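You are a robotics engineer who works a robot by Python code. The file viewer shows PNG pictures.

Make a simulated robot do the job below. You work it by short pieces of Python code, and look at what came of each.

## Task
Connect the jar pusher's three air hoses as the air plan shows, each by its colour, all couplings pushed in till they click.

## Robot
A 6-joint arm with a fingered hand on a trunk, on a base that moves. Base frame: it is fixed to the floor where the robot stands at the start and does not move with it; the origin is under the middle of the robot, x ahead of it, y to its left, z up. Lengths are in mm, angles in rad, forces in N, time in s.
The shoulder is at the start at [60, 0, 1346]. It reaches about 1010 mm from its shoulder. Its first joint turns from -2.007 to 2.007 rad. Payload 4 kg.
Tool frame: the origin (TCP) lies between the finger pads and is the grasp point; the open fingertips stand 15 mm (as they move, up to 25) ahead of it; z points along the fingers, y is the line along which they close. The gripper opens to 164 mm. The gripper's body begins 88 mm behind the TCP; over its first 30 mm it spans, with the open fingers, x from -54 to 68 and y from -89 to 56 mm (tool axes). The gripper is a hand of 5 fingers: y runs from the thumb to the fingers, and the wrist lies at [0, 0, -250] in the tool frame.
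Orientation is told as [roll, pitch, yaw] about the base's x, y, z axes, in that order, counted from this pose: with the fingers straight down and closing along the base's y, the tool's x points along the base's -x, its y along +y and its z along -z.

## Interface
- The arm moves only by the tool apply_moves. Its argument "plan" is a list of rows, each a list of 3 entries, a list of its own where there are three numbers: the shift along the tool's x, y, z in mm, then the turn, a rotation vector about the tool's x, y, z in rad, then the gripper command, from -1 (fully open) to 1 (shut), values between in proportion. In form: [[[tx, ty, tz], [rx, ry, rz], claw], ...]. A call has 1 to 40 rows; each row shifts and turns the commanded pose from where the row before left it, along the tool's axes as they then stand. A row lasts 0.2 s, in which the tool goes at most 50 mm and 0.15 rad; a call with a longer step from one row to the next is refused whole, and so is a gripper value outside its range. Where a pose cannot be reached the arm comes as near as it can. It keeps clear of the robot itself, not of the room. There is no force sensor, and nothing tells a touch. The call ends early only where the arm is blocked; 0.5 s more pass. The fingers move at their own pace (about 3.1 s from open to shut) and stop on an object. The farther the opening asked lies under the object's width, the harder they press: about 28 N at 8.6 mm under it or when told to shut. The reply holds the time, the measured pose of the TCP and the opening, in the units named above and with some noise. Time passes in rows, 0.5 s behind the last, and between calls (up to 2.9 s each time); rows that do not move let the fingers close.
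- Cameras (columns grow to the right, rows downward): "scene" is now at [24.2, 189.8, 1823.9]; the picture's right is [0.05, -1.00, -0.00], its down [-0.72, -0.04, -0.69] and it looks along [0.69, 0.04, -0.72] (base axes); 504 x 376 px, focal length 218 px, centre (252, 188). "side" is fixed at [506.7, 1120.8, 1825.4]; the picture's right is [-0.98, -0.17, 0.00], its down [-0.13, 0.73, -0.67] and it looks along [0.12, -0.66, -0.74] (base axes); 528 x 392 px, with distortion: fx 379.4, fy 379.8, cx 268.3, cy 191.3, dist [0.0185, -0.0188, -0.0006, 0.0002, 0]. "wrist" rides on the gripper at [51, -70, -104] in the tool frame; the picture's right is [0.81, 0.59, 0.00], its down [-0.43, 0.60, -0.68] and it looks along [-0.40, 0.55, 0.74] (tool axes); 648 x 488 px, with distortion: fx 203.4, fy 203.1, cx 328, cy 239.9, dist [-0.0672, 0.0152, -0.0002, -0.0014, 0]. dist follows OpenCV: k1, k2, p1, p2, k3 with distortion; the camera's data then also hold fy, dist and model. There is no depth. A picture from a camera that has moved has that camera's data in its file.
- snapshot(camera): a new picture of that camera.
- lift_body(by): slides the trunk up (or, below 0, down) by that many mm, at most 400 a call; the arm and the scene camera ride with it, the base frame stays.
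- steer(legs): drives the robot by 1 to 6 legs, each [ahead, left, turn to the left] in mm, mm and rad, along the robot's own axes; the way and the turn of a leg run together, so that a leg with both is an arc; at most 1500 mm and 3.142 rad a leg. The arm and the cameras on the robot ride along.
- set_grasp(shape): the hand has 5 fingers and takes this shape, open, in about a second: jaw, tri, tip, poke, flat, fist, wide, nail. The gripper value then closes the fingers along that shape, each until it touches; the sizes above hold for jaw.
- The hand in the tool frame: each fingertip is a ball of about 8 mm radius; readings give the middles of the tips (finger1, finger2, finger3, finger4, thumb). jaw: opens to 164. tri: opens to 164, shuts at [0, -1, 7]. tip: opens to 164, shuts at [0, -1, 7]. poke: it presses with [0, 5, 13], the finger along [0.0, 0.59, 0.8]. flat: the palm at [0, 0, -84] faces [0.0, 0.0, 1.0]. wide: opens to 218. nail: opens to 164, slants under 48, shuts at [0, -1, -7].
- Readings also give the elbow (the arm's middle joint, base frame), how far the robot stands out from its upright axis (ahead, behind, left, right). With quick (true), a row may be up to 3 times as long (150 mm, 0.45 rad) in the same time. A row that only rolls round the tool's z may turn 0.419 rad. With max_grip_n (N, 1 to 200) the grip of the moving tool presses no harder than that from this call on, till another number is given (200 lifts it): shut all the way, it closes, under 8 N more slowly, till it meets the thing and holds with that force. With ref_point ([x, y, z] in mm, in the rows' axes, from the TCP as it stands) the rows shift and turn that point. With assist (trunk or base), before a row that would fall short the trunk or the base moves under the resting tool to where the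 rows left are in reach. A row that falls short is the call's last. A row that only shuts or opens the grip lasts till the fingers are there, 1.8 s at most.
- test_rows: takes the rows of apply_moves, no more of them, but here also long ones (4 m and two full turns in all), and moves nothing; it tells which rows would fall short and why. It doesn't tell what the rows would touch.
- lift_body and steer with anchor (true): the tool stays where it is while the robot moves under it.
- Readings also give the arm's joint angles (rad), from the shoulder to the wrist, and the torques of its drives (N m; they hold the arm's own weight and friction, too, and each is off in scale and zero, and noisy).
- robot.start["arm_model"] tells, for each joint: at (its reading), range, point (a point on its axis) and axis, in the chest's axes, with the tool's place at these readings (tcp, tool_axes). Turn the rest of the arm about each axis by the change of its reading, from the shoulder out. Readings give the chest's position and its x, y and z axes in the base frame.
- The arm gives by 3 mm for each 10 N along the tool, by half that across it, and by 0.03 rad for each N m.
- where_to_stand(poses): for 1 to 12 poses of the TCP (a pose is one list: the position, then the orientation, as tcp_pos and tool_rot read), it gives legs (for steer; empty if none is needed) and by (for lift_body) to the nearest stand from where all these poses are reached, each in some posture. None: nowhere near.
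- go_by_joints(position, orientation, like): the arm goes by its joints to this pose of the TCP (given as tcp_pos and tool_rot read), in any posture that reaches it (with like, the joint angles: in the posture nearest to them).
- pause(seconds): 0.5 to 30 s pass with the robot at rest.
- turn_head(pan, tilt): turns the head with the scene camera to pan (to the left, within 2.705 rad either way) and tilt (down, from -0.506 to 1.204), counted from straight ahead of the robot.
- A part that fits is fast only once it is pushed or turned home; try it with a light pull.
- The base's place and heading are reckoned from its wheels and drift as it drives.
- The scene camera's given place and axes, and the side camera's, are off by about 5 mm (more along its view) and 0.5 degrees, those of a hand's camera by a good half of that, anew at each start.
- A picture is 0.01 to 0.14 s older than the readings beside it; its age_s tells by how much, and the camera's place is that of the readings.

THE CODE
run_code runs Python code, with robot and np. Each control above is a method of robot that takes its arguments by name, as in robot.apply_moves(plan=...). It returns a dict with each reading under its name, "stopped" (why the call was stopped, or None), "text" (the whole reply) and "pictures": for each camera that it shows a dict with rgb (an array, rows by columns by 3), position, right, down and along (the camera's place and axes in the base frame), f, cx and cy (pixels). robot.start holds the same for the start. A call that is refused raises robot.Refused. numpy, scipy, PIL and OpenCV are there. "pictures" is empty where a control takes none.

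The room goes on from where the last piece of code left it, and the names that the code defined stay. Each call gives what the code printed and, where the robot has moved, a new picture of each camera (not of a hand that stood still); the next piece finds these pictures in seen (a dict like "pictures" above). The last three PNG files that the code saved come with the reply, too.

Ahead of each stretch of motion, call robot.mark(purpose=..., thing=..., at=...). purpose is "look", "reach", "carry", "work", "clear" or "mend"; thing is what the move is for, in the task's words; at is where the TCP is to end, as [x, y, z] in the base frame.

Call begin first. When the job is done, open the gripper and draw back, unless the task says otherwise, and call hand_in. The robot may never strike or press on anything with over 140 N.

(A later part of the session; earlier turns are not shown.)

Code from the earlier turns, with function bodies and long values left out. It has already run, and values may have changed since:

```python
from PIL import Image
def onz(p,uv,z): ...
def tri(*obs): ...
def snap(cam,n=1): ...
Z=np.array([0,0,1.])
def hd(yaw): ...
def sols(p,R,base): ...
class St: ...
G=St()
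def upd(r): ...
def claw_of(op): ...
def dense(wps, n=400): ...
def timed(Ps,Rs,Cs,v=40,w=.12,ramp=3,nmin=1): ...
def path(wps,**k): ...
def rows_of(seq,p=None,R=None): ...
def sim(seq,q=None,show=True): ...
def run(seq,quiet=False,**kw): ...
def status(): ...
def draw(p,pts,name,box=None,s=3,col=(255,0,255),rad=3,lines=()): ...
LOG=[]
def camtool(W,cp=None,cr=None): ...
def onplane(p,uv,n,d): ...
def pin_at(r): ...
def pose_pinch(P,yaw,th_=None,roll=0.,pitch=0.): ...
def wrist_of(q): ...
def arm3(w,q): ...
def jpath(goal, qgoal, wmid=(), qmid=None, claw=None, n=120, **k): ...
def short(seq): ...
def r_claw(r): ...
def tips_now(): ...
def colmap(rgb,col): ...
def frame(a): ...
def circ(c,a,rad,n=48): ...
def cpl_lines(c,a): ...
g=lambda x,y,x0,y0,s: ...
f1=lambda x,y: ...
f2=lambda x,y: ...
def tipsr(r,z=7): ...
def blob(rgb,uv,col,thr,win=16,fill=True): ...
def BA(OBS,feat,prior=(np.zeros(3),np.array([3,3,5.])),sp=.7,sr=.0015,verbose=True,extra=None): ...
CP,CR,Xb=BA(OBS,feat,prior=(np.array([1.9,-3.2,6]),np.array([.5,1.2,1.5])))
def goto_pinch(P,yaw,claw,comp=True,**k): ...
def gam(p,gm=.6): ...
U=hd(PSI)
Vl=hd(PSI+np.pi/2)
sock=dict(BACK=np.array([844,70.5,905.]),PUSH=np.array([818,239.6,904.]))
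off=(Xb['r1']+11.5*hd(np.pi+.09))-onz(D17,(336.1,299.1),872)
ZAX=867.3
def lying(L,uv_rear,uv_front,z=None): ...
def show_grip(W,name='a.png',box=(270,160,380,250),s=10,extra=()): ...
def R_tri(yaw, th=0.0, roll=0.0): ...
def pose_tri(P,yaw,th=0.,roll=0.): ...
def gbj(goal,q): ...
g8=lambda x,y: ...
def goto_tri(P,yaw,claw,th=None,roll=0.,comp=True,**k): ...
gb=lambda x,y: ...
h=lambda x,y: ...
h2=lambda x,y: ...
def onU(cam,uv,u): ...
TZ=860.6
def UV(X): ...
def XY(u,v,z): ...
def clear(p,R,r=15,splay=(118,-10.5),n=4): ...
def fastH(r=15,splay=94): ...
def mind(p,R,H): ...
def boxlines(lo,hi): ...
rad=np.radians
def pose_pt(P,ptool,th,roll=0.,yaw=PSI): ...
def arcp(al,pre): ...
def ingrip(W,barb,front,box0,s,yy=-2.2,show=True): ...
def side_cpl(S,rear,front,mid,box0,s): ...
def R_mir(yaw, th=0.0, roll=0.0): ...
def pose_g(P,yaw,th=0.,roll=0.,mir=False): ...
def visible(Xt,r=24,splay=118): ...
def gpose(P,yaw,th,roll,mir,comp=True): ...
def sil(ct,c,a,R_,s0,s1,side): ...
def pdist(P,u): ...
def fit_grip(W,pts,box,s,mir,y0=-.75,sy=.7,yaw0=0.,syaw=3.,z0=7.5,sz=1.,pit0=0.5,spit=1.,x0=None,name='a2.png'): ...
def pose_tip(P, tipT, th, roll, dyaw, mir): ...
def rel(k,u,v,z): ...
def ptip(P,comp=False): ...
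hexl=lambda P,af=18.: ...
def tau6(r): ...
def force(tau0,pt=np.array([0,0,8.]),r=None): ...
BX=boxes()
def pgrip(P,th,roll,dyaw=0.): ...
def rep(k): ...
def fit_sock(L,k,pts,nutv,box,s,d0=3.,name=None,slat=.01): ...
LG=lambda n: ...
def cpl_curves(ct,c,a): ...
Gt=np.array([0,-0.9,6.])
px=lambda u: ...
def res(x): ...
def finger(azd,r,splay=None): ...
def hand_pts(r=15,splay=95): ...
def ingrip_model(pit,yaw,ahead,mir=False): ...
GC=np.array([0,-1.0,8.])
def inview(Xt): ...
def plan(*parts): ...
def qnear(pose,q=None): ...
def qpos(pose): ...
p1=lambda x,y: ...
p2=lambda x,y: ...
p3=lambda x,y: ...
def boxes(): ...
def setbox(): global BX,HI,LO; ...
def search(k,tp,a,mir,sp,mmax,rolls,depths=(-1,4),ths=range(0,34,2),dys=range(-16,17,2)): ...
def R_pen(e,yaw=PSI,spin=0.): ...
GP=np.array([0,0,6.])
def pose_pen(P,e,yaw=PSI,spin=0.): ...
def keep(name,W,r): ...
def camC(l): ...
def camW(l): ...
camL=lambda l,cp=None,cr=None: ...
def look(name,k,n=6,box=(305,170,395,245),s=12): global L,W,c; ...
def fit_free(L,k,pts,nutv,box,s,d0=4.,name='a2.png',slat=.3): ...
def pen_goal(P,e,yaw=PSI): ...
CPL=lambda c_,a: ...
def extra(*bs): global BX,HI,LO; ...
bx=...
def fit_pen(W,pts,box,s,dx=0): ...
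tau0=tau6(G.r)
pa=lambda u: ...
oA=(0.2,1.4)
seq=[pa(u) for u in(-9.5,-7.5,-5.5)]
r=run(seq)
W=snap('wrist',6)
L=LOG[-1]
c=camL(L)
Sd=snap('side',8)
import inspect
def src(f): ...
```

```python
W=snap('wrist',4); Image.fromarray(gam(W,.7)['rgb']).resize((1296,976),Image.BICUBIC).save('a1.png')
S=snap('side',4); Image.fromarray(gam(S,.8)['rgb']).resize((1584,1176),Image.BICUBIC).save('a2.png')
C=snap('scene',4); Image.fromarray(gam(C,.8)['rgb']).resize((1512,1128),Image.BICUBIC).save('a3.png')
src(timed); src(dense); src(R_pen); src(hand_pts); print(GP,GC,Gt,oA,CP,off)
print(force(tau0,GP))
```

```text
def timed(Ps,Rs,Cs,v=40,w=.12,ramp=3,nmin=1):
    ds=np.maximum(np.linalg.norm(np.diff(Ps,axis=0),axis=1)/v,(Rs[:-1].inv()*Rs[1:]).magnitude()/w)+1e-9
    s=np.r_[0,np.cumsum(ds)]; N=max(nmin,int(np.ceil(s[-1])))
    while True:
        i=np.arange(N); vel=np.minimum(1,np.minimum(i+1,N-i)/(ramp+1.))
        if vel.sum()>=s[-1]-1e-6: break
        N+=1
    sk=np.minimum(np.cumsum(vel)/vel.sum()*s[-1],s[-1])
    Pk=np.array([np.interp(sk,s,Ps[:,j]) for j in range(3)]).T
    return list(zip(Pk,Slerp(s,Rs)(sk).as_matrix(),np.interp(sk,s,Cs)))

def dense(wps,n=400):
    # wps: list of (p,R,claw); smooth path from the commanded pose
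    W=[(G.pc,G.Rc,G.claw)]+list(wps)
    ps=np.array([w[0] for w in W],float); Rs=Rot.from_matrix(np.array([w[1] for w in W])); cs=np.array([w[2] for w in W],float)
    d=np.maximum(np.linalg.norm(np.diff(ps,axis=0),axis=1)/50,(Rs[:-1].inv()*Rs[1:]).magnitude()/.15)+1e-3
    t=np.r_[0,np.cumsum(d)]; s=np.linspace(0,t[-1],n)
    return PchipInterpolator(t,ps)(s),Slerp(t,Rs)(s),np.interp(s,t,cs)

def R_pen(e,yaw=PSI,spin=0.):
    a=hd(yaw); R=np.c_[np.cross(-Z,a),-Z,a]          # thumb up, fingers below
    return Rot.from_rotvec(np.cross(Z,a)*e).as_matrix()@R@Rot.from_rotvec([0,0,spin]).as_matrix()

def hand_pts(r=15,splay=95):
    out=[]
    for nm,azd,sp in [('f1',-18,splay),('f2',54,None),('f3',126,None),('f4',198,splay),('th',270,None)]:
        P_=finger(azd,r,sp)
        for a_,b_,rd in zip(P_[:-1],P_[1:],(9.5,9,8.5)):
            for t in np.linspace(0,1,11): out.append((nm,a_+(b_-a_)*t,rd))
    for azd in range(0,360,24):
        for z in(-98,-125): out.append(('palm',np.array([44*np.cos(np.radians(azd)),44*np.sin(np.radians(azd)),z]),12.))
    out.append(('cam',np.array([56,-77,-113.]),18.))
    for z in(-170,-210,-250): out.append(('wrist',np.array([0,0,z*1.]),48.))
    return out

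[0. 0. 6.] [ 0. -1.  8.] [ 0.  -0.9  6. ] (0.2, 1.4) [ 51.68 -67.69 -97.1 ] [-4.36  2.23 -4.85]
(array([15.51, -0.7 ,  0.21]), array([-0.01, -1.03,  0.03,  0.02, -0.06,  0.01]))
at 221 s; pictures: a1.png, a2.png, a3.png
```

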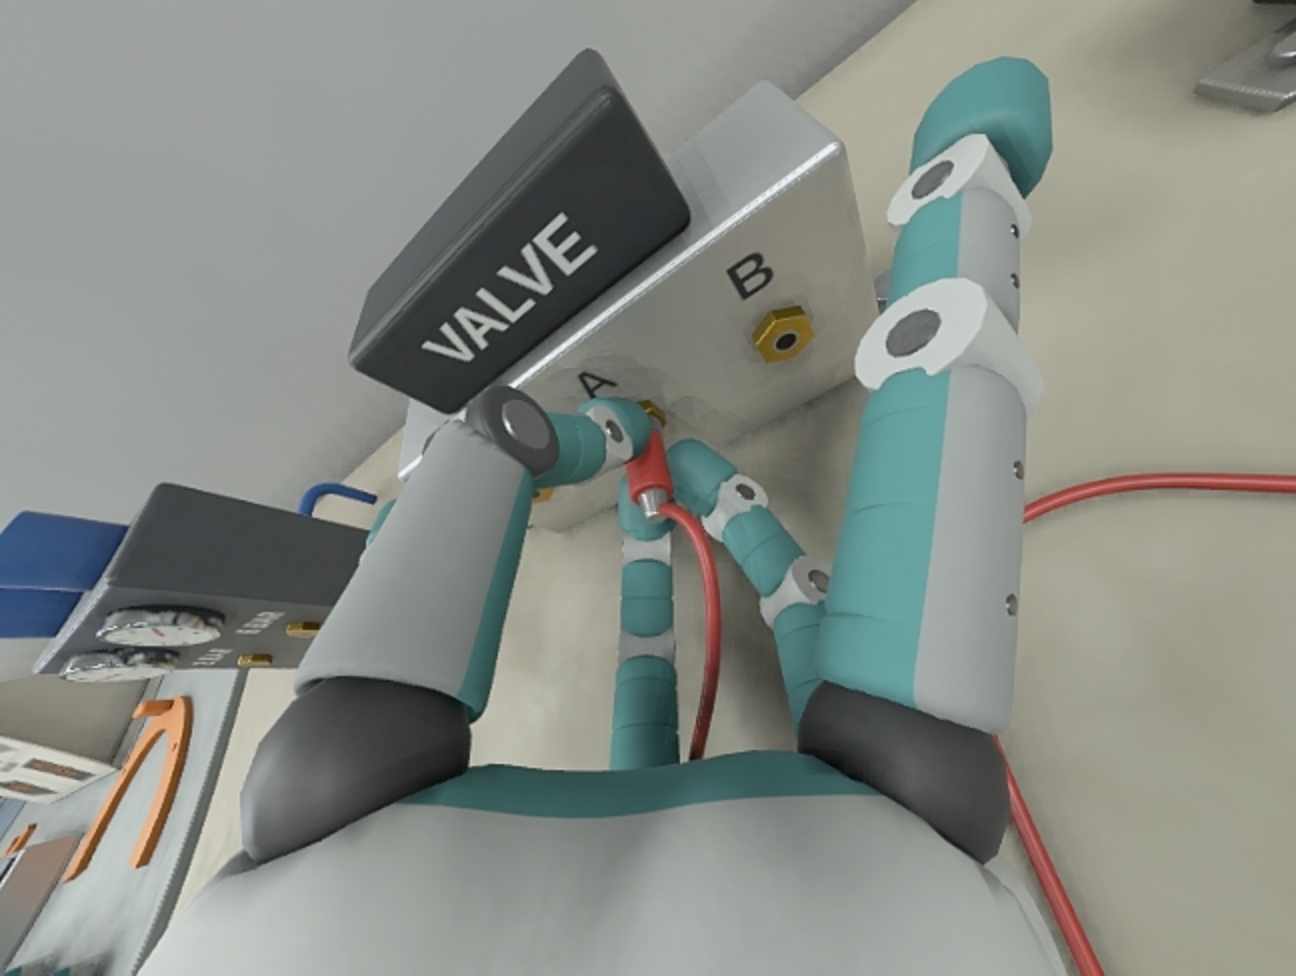

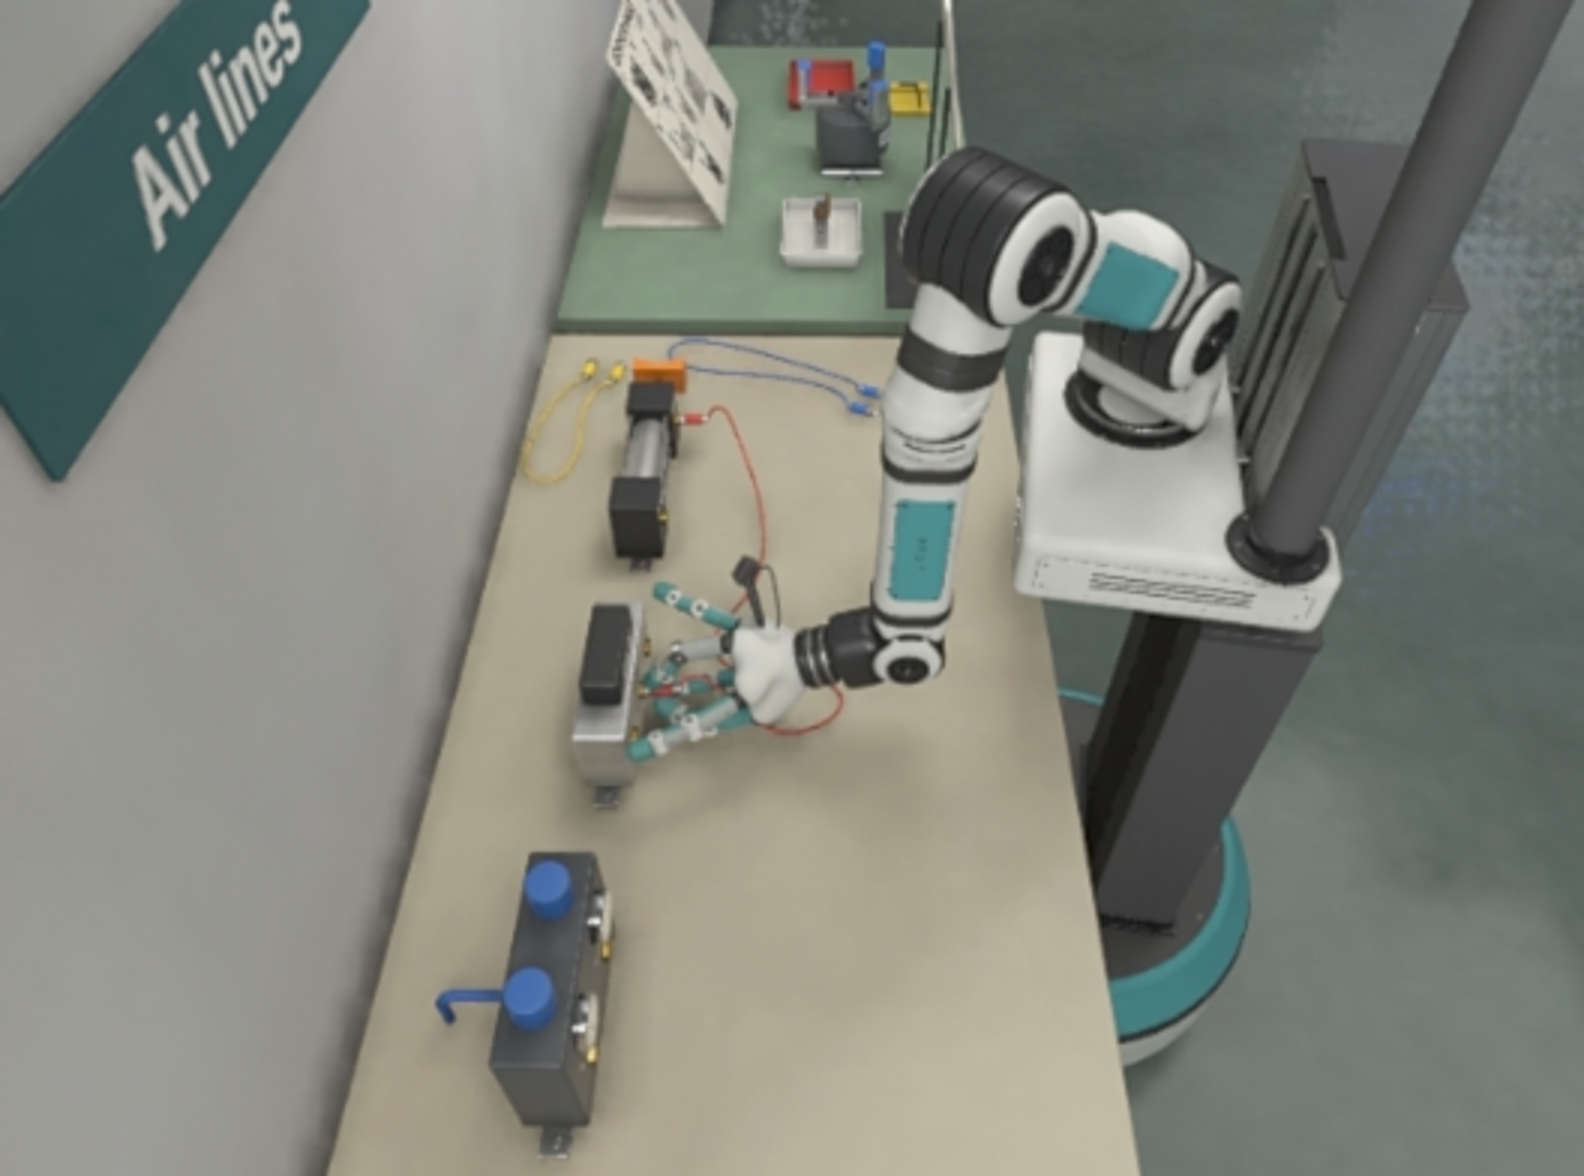

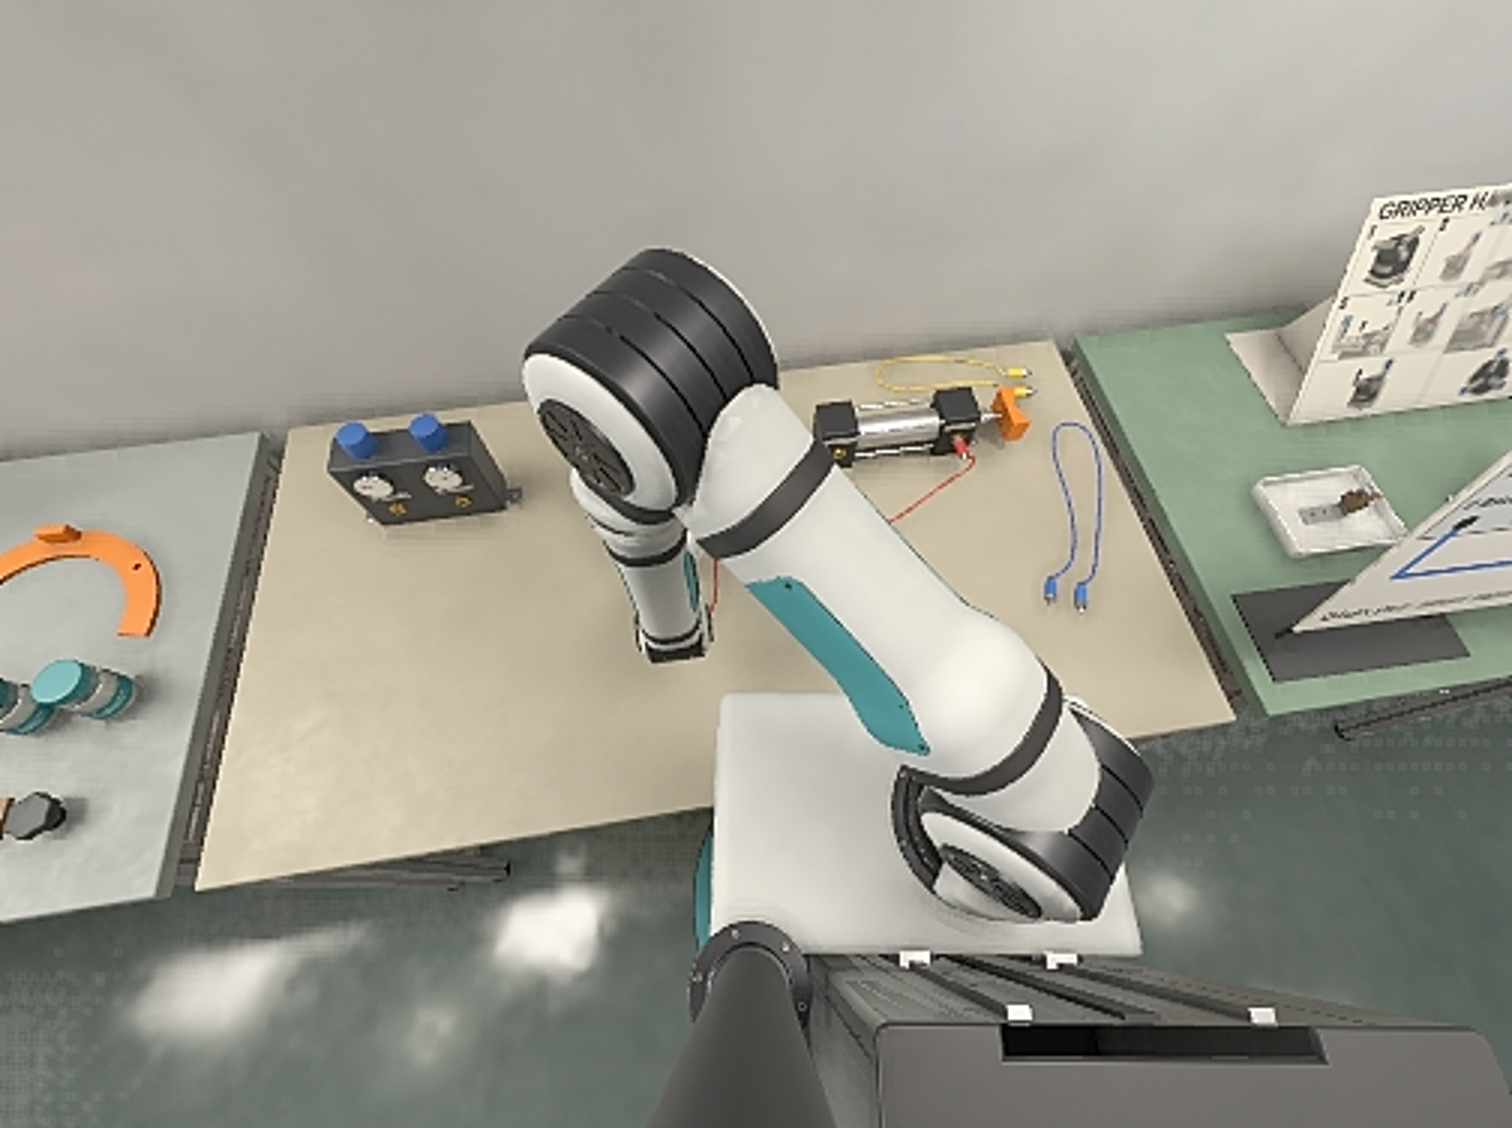

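```python
robot.mark(purpose='work',thing='red coupling into valve port A',at=[float(x) for x in pa(-3.2)[0]])
bx=(295,180,365,270)
def crop(W,bx,s=10,gm=.6): return np.array(Image.fromarray(gam(W,gm)['rgb']).crop(bx).resize(((bx[2]-bx[0])*s,(bx[3]-bx[1])*s),Image.BICUBIC))
W0=snap('wrist',8)
run([pa(-4.3),pa(-3.2)],quiet=True); print(force(tau0,GP)[0], UV(G.p-G.pc))
W1=snap('wrist',8); keep('r2t',W1,G.r)
Image.fromarray(np.hstack([crop(W0,bx),crop(W1,bx)])).save('a1.png')
```

```text
[20.23 -0.17 -1.63] [-6.87 -0.76  0.97]
at 221 s; pictures: scene, wrist, side, a1.png
```

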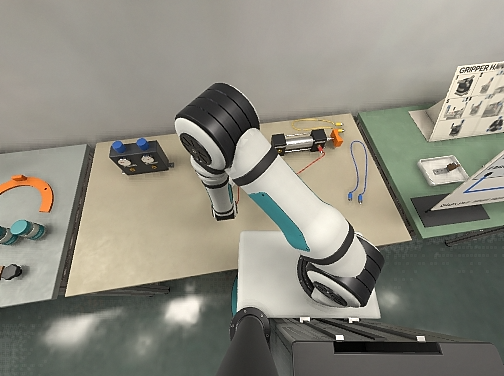

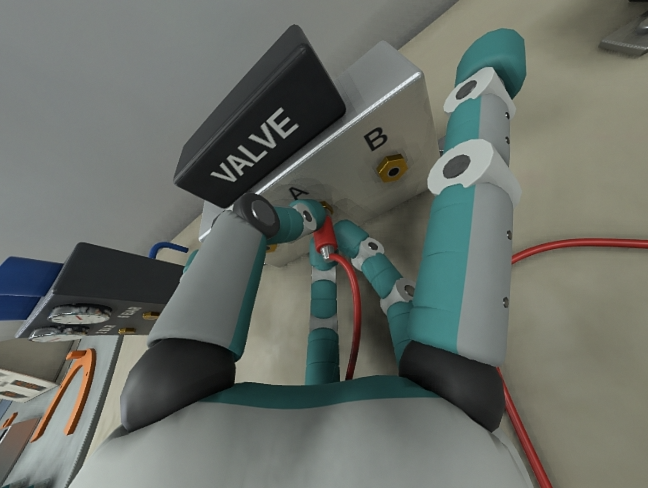

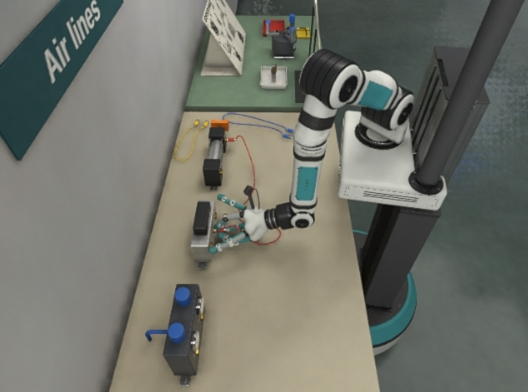

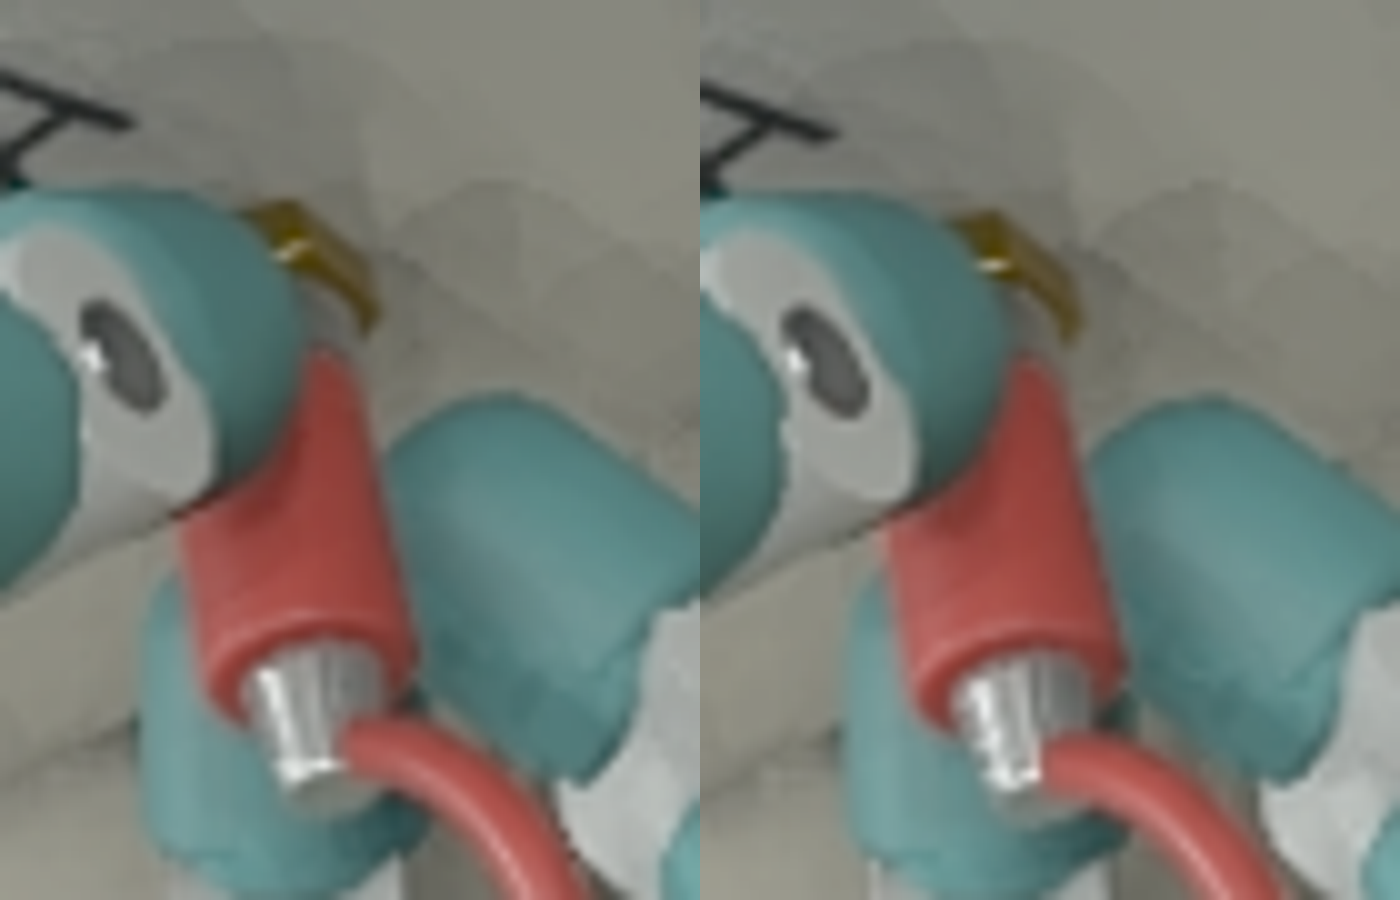

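```python
robot.mark(purpose='work',thing='light pull on the red coupling in valve port A',at=[float(x) for x in pa(-16)[0]])
run([pa(-7),pa(-11),pa(-14),pa(-16)],quiet=True); print(force(tau0,GP)[0], UV(G.p-G.pc))
W2=snap('wrist',8); keep('r2u',W2,G.r)
Image.fromarray(np.hstack([crop(W1,bx),crop(W2,bx)])).save('a1.png')
```

```text
[-4.28  1.18 -0.2 ] [ 4.38 -0.92  1.07]
at 222 s; pictures: scene, wrist, side, a1.png
```

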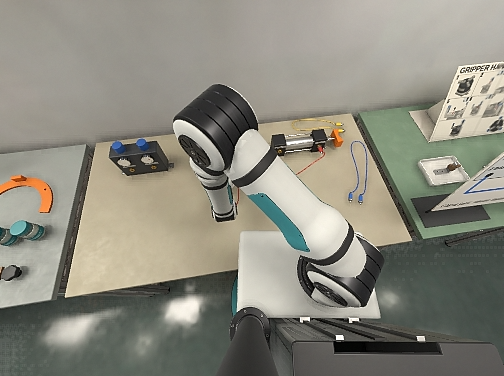

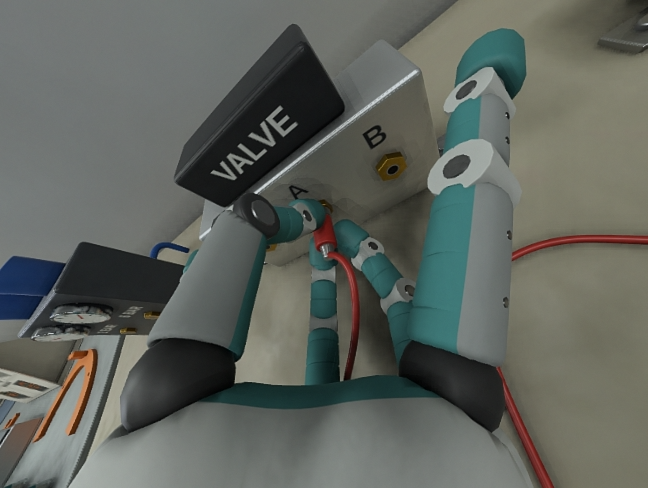

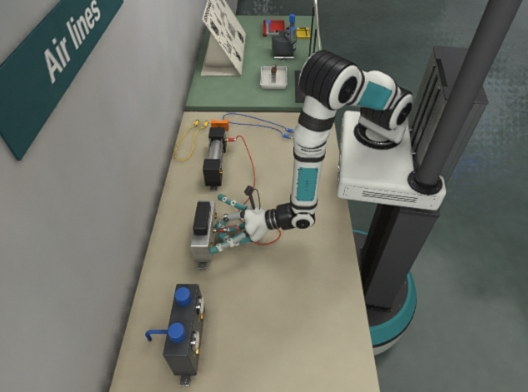

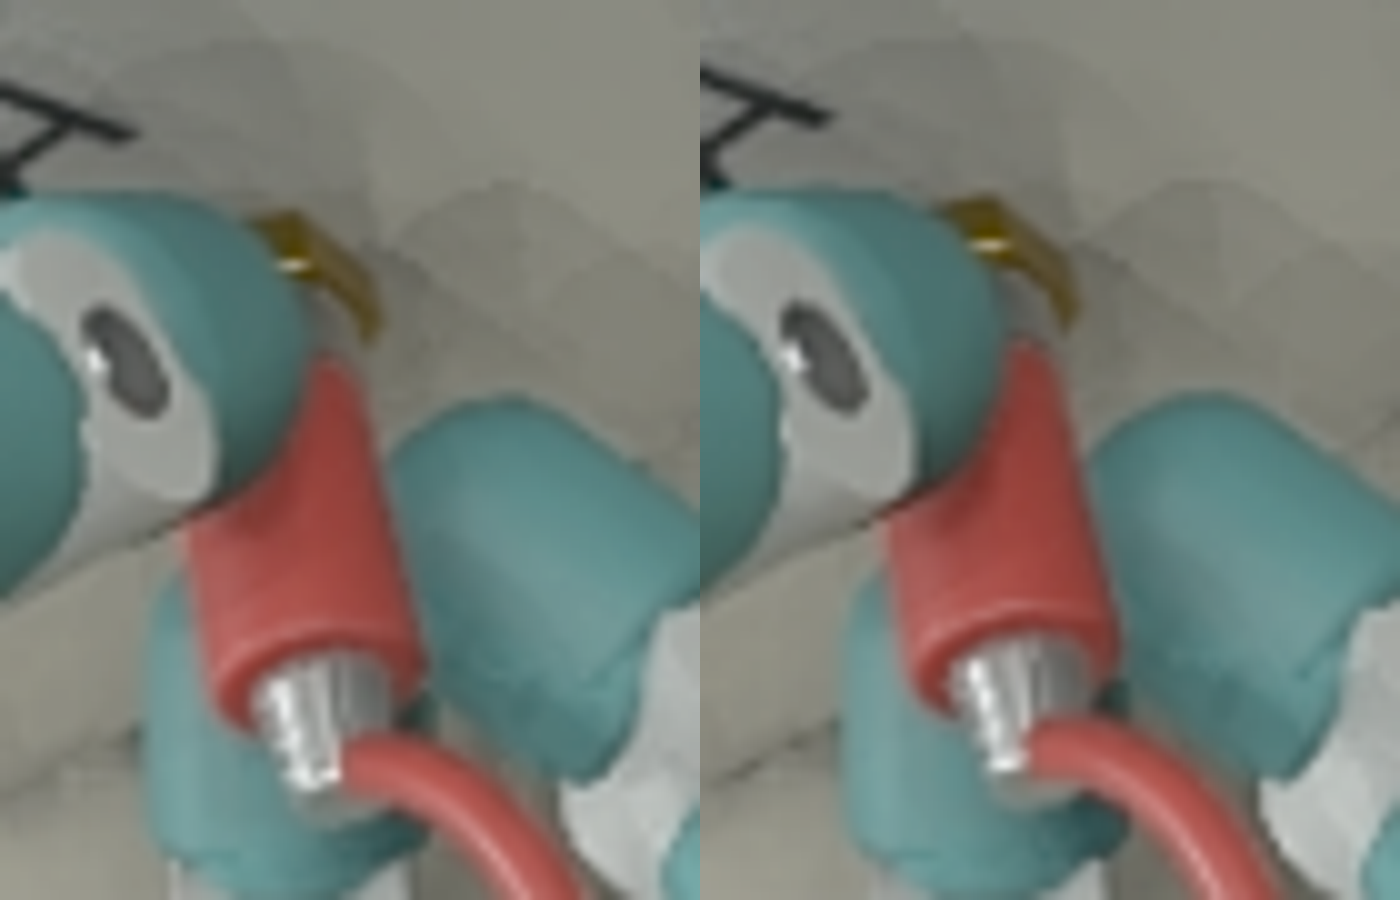

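```python
run([pa(-17.5),pa(-19)],quiet=True); print(force(tau0,GP)[0], UV(G.p-G.pc))
W3=snap('wrist',8); keep('r2v',W3,G.r)
Image.fromarray(np.hstack([crop(W2,bx),crop(W3,bx)])).save('a1.png')
```

```text
[-7.86  0.93 -0.14] [5.72 0.06 0.77]
at 223 s; pictures: scene, wrist, side, a1.png
```

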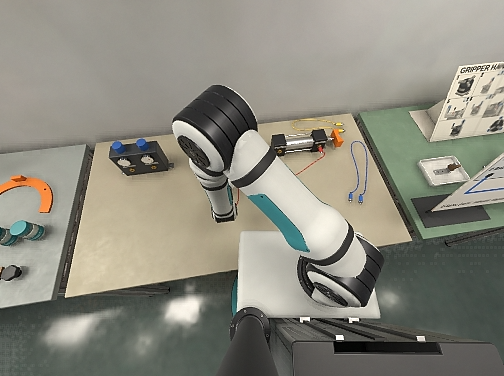

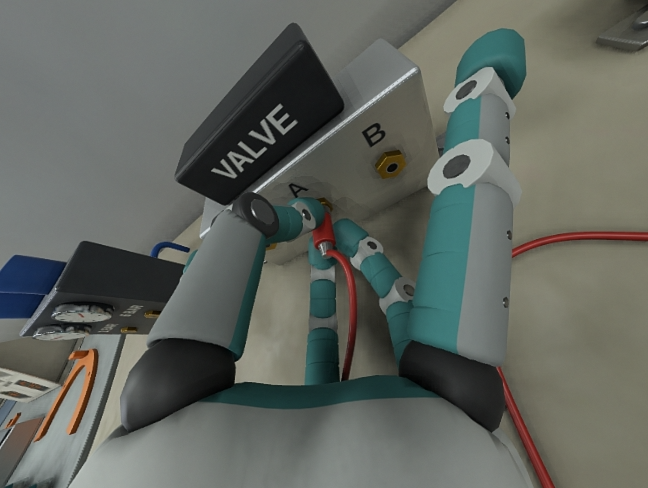

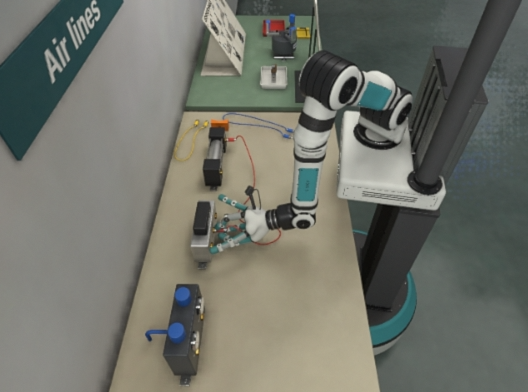

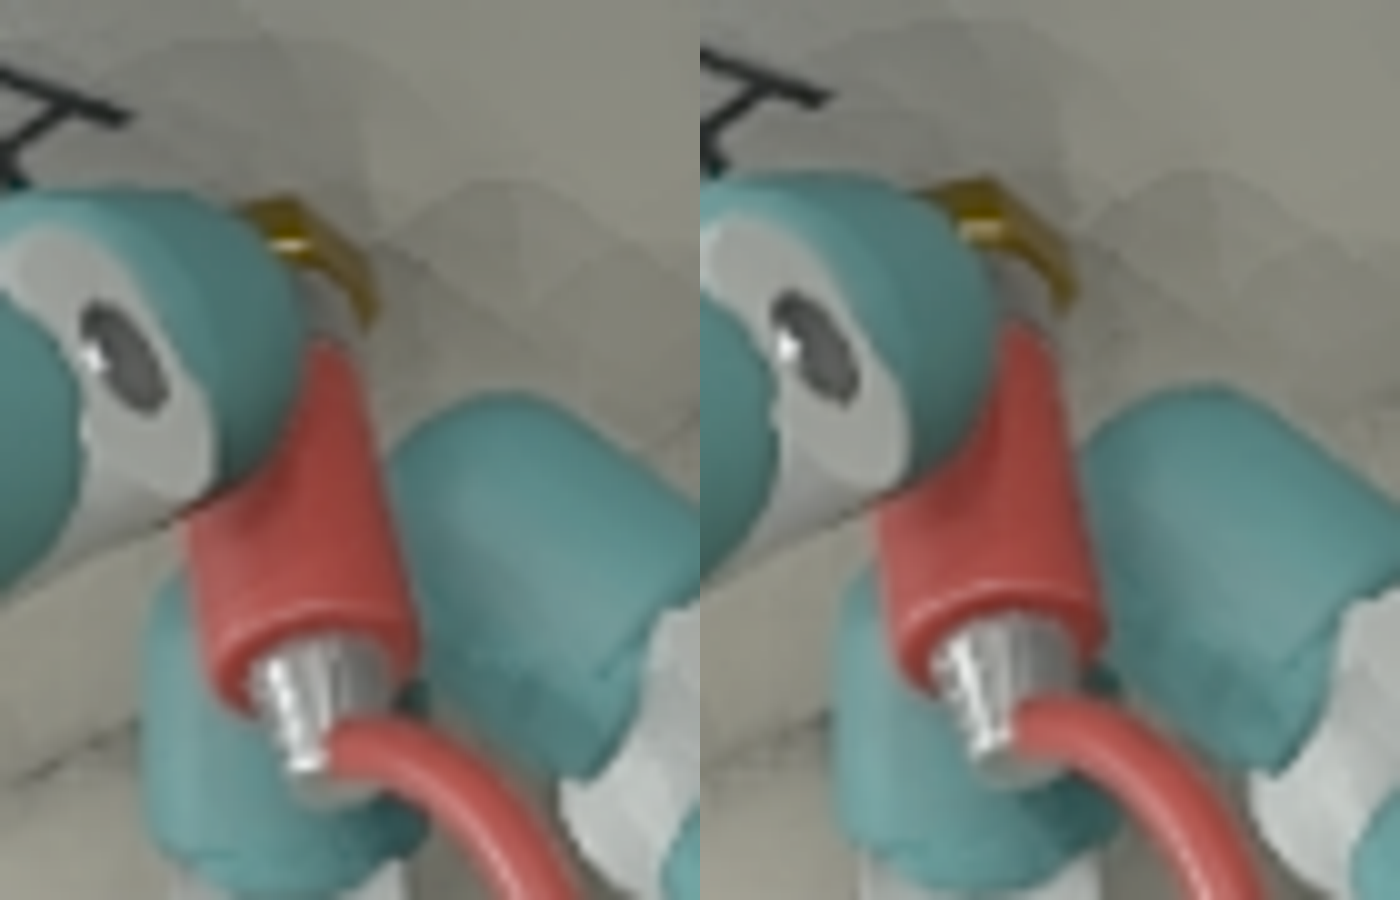

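```python
setbox()
for u,z,e,r in [(-19,1.4,19,14),(-19,1.4,20,22),(-19,1.4,23,31),(-19,15,24,31),(-19,40,25,31),(-22,80,27,31)]:
    print(u,z,e,r,clear(*pen_goal(rel('A',u,.2,z),e),r))
# yellow couplings from the fixed views
Image.fromarray(np.hstack([crop(S,(168,108,238,168),10,.8),crop(C,(285,100,355,160),10,.8)])).save('a1.png')
for nm,P,mir in(('near',[963,-49,ZAX],False),('near',[963,-49,ZAX],True),('far',[1001,-50,ZAX],True),('far',[1001,-50,ZAX],False)):
    for th,ro in((0,0),(3,0),(3,5),(3,-5)):
        po=pose_g(P,-1.41,rad(th),rad(ro),mir); print(nm,mir,th,ro,clear(*po,21,n=7))
print([np.round(s,2) for s in sols(*pose_g([963,-49,ZAX],-1.41,0,0,False),G.cp)])
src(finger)
```

```text
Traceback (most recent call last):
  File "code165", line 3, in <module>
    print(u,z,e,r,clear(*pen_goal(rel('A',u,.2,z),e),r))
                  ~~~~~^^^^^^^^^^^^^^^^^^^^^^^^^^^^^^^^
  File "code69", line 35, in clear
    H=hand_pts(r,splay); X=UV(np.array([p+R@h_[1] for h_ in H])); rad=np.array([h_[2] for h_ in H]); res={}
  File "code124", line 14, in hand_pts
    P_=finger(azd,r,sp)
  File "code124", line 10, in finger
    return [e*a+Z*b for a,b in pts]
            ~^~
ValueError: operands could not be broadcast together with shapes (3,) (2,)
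at 223 s; pictures: none, as the robot has not moved
```

```python
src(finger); print(type(np), Z, np.shape(Z))
```

```text
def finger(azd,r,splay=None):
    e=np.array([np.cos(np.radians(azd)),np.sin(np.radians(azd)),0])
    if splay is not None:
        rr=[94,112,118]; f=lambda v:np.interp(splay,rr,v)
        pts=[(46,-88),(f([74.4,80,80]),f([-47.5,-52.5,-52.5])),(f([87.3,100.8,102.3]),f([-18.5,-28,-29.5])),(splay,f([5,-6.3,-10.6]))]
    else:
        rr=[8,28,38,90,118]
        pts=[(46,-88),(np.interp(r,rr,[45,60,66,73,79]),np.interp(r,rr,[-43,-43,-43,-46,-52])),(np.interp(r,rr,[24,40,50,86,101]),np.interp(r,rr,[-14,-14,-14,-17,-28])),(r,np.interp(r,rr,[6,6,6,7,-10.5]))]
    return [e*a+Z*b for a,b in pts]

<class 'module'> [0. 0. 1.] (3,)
at 223 s; pictures: none, as the robot has not moved
```

```python
clear.__defaults__=(15,118,4)
for u,z,e_,r_ in [(-19,1.4,19,14),(-19,1.4,20,22),(-19,1.4,23,31),(-19,15,24,31),(-19,40,25,31),(-22,80,27,31)]:
    print(u,z,e_,r_,clear(*pen_goal(rel('A',u,.2,z),e_),r_))
Image.fromarray(np.hstack([crop(S,(168,108,238,168),10,.8),crop(C,(285,100,355,160),10,.8)])).save('a1.png')
for nm,P_,mir in(('near',[963,-49,ZAX],False),('near',[963,-49,ZAX],True),('far',[1001,-50,ZAX],True),('far',[1001,-50,ZAX],False)):
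    for th,ro in((0,0),(3,0),(3,5),(3,-5)):
        po=pose_g(P_,-1.41,rad(th),rad(ro),mir); print(nm,mir,th,ro,clear(*po,21,n=7))
print([np.round(s,2) for s in sols(*pose_g([963,-49,ZAX],-1.41,0,0,False),G.cp)])
```

```text
-19 1.4 19 14 th/valve:11 f2/table:12 f3/table:12 f2/valve:20
-19 1.4 20 22 f2/table:8 f3/table:8 th/valve:8 th/sol:21
-19 1.4 23 31 th/valve:4 f2/table:7 f3/table:7 th/sol:13
-19 15 24 31 th/valve:4 th/sol:10 f2/table:22 f3/table:22
-19 40 25 31 th/sol:10 th/valve:22 f2/valve:27 f3/valve:27
-22 80 27 31 th/sol:30 f2/valve:34 f3/valve:34 f2/sol:37
near False 0 0 f3/paddle:-5 f2/table:0 f3/table:0 th/table:0 cam/wall:13 f1/table:17 f4/table:17
near False 3 0 f3/paddle:-7 f3/table:-0 th/table:0 f2/table:1 f4/table:11 cam/wall:13 f1/table:23
near False 3 5 f3/paddle:-7 f3/table:-2 f2/table:-1 th/table:2 f4/table:14 f3/prod:21 cam/wall:24
near False 3 -5 f3/paddle:-7 th/table:-2 f3/table:1 f2/table:2 cam/wall:3 f4/table:8 f1/table:19
near True 0 0 f1/BACKcap:-0 f2/table:0 f3/table:0 th/table:0 f1/paddle:8 f1/table:17 f4/table:17
near True 3 0 f2/table:-0 f1/BACKcap:-0 th/table:0 f3/table:1 f1/paddle:9 f1/table:11 f1/tube:20
near True 3 5 f2/table:-2 f3/table:-1 f1/BACKcap:1 th/table:2 f1/paddle:13 f1/table:14 f1/tube:19
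near True 3 -5 th/table:-2 f1/BACKcap:-1 f2/table:1 f3/table:2 f1/paddle:5 f1/table:8 f4/table:19
far True 0 0 f2/table:0 f3/table:0 th/table:0 palm/wall:13 f3/wall:15 f2/wall:15 f1/table:17
far True 3 0 f2/table:-0 th/table:0 f3/table:1 f1/table:11 palm/wall:13 f3/wall:15 f2/wall:15
far True 3 5 f2/table:-2 wrist/wall:-2 f3/table:-1 palm/wall:2 th/table:2 f3/wall:11 f2/wall:11
far True 3 -5 th/table:-2 f2/table:1 f3/table:2 f1/table:8 f4/table:19 f2/wall:19 f3/wall:20
far False 0 0 cam/wall:-24 f2/table:0 f3/table:0 th/table:0 th/wall:7 palm/wall:15 f1/table:17
far False 3 0 cam/wall:-24 f3/table:-0 th/table:0 f2/table:1 th/wall:7 f4/table:11 palm/wall:15
far False 3 5 cam/wall:-13 f3/table:-2 f2/table:-1 th/table:2 th/wall:11 f4/table:14 f3/paddle:15
far False 3 -5 cam/wall:-35 th/table:-2 wrist/wall:0 f3/table:1 th/wall:2 f2/table:2 palm/wall:4
[array([ 0.33,  1.03,  1.19, -0.  ,  0.92,  2.65]), array([ 0.33,  1.03,  1.19,  3.14, -0.92, -0.49])]
at 223 s; pictures: a1.png
```

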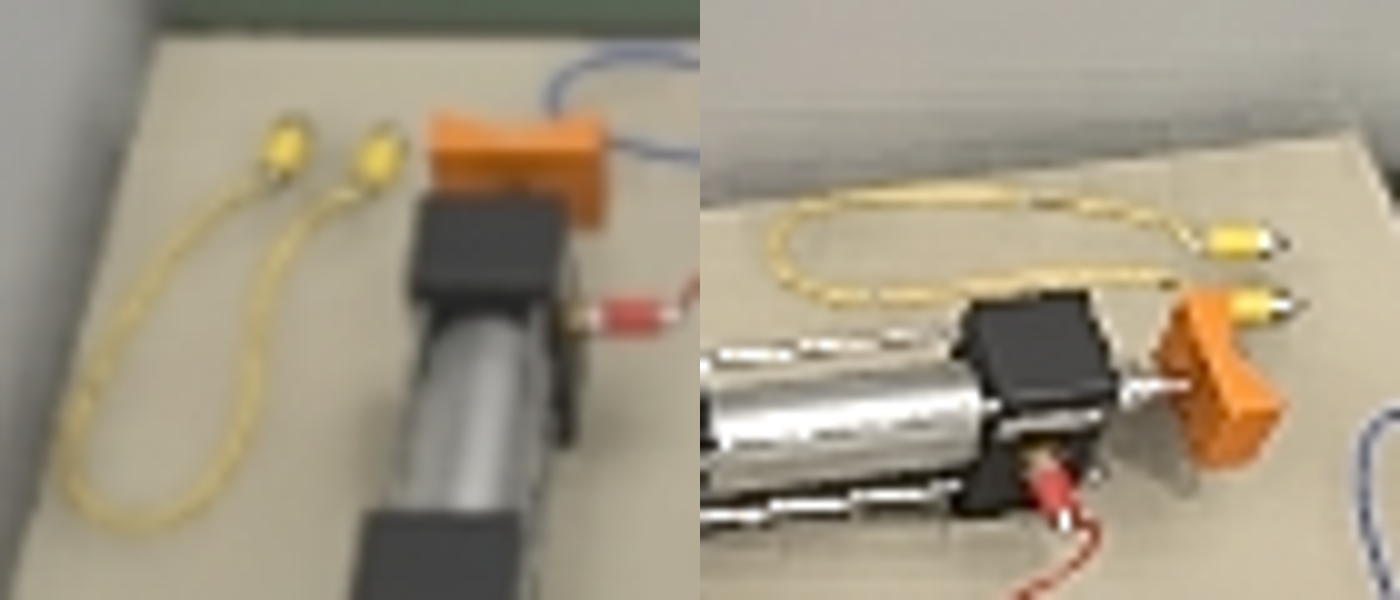

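```python
S2=dict(S); S2['position']=np.array(S['position'])+off
gs=lambda x,y:g(x,y,168,108,10); gc_=lambda x,y:g(x-700,y,285,100,10)
for nm,a_,b_ in[('pad wall/outer',(432,115),(1222,288)),('pad front/outer',(607,120),(1283,402)),('pad wall/rod',(432,160),(1183,290)),('pad front/rod',(607,160),(1238,408)),('far',(287,150),(1233,241)),('near',(378,155),(1245,303)),('cap wall/outer',(418,196),(1088,291)),('red',(632,316),(1050,487))]:
    X,e_=tri((S2,gs(*a_)),(C,gc_(*b_))); print(nm,X,UV(X),e_)
for a_ in((287,150),(378,155)): print(UV(onz(S2,gs(*a_),ZAX)))
for b_ in((1233,241),(1245,303)): print(UV(onz(C,gc_(*b_),ZAX)))
for a_,b_ in(((1210,240),(1288,243)),((1225,303),(1303,305))):
    d=onz(C,gc_(*b_),ZAX)-onz(C,gc_(*a_),ZAX); print('yaw',np.arctan2(d[1],d[0]))
print(UV(sock['BACK']),[b for b in BX if b[0] in('paddle','BACKcap','wall')])
print('wall',[UV(onz(S2,gs(*a_),TZ)) for a_ in((160,38),(12,580))],[UV(onz(C,gc_(*a_),TZ)) for a_ in((1355,130),(720,208))])
```

```text
pad wall/outer [924.94  -9.5  929.8 ] [ 911.77 -155.82  929.8 ] [0.19 0.19]
pad front/outer [860.65 -22.31 929.05] [ 846.26 -158.3   929.05] [2.78 2.78]
pad wall/rod [922.56   8.22 926.07] [ 912.23 -137.96  926.07] [3.91 3.91]
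pad front/rod [857.01  -2.77 927.1 ] [ 845.76 -138.43  927.1 ] [4.55 4.55]
far [1002.8   -47.45  874.91] [ 982.64 -205.63  874.91] [0.74 0.74]
near [963.   -44.86 878.66] [ 943.75 -196.77  878.66] [0.21 0.21]
cap wall/outer [911.33  53.93 942.24] [908.37 -91.04 942.24] [0.74 0.74]
red [827.68  75.27 916.1 ] [829.16 -56.73 916.1 ] [2.17 2.17]
[ 984.55 -214.53  867.3 ]
[ 947.17 -211.84  867.3 ]
[ 989.97 -211.4   867.3 ]
[ 952.66 -204.07  867.3 ]
yaw -1.6227784374780658
yaw -1.6051529775290707
[842.33 -65.98 905.23] [('BACKcap', (np.float64(847.332607758006), np.float64(-90.97808254742735), 860.6), (np.float64(899.332607758006), np.float64(-40.97808254742735), np.float64(944.2347801203979))), ('paddle', (np.float64(840.332607758006), np.float64(-163.97808254742733), 884.6), (np.float64(908.332607758006), np.float64(-138.97808254742733), 924.6)), ('wall', (np.float64(1050.2185167300113), -2000, 0), (1500, 2000, 3000))]
wall [array([1051.21, -298.88,  860.6 ]), array([1050.98,   31.57,  860.6 ])] [array([1055.16, -299.4 ,  860.6 ]), array([1054.96,   20.42,  860.6 ])]
at 223 s; pictures: none, as the robot has not moved
```

```python
fUV=lambda u,v,z:u*U+v*Vl+z*Z
Yn=fUV(948,-207,ZAX); Yf=fUV(986,-212,ZAX); print(Yn,Yf)
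for th,ro in((0,0),(2,0),(0,-3)):
    print(th,ro,clear(*pose_g(Yn,-1.6,rad(th),rad(ro),False),21,n=7))
print('far',clear(*pose_g(Yf,-1.6,0,0,True),24,n=7))
hov=pose_g(Yn+85*Z,-1.6,0,0,False); qh=qpos(hov); print(qh)
c31=r_claw(31)
seq1=[(*pen_goal(rel('A',-19,.2,1.4),20),r_claw(22)),(*pen_goal(rel('A',-20,.2,1.4),22),c31),(*pen_goal(rel('A',-20,.2,2),23),c31)]
sv=(G.pc,G.Rc,G.q,G.claw)
seq=plan(lambda:seq1,lambda:path([(*pen_goal(rel('A',-21,.2,20),24),c31),(*pen_goal(rel('A',-22,.2,60),27),c31),(*pen_goal(rel('A',-22,.2,120),36),c31)],v=25),
   lambda:jpath(hov,qh,wmid=[(740,260,1260),(900,40,1260)],claw=r_claw(21),v=48,w=.145))
Q=sim(seq); print(len(seq),short(seq[:40]))
for i,(p_,R_,c_) in enumerate(seq):
    if i%3==0: print(i,np.round(p_),np.round(p_-250*R_[:,2]),clear(p_,R_,25,n=2))
```

```text
[968.82 -54.29 867.3 ] [1007.13  -53.21  867.3 ]
0 0 f3/paddle:-6 f2/table:0 f3/table:0 th/table:0 f1/table:17 f4/table:17 cam/wall:20
2 0 f3/paddle:-8 f3/table:-0 th/table:0 f2/table:1 f4/table:13 cam/wall:19 f1/table:21
0 -3 f3/paddle:-4 th/table:-1 f2/table:1 f3/table:1 cam/wall:14 f1/table:15 f4/table:15
far f2/table:0 f3/table:0 th/table:0 f2/wall:2 palm/wall:8 f3/wall:15 wrist/wall:15
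[ 0.34  0.92  1.16 -0.    1.06  2.83]
rows 57 end q [0.34 0.92 1.16 0.   1.06 2.83] min margins [1.   0.47 0.16 0.52 0.18 0.17] max step [0.04 0.12 0.06 0.07 0.13 0.11]
57 every row is in reach
0 [752. 477. 906.] [520. 440. 992.] f2/table:7 f3/table:7
3 [751. 477. 913.] [ 524.  440. 1012.] th/valve:7 th/sol:16
6 [749. 477. 966.] [ 530.  441. 1081.] th/sol:16 f2/valve:28
9 [ 750.  477. 1020.] [ 548.  444. 1164.] f2/sol:43 f3/sol:43
12 [ 760.  461. 1032.] [ 558.  438. 1178.] f3/sol:44 f2/sol:44
15 [ 791.  404. 1054.] [ 585.  415. 1196.] f3/sol:54 f2/sol:58
18 [ 816.  341. 1074.] [ 615.  389. 1214.] f3/sol:101 f2/sol:104
21 [ 834.  279. 1089.] [ 645.  361. 1231.] f4/wall:109 f1/PUSHcap:109
24 [ 843.  220. 1098.] [ 674.  332. 1245.] f1/PUSHcap:103 f1/rod:109
27 [ 847.  166. 1100.] [ 704.  301. 1255.] f1/PUSHcap:90 f1/rod:95
30 [ 845.  118. 1094.] [ 733.  268. 1260.] f1/PUSHcap:73 f1/rod:76
33 [ 840.   76. 1081.] [ 763.  233. 1260.] f1/rod:63 f1/PUSHcap:70
36 [ 837.   42. 1068.] [ 791.  195. 1260.] f1/rod2:66 f1/BACKcap:70
39 [ 838.   14. 1055.] [ 820.  156. 1260.] f1/BACKcap:67 f1/rod2:75
42 [ 846.   -8. 1043.] [ 848.  115. 1260.] th/BACKcap:80 f1/BACKcap:88
45 [ 863.  -25. 1031.] [ 876.   74. 1260.] f1/wall:76 th/BACKcap:80
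48 [ 890.  -38. 1020.] [ 905.   34. 1260.] cam/wall:54 f4/BACKcap:56
51 [921. -46. 997.] [ 934.   -7. 1244.] cam/wall:32 f4/BACKcap:38
54 [956. -52. 968.] [ 961.  -44. 1218.] cam/wall:22 f3/paddle:36
at 223 s; pictures: scene, wrist, side
```

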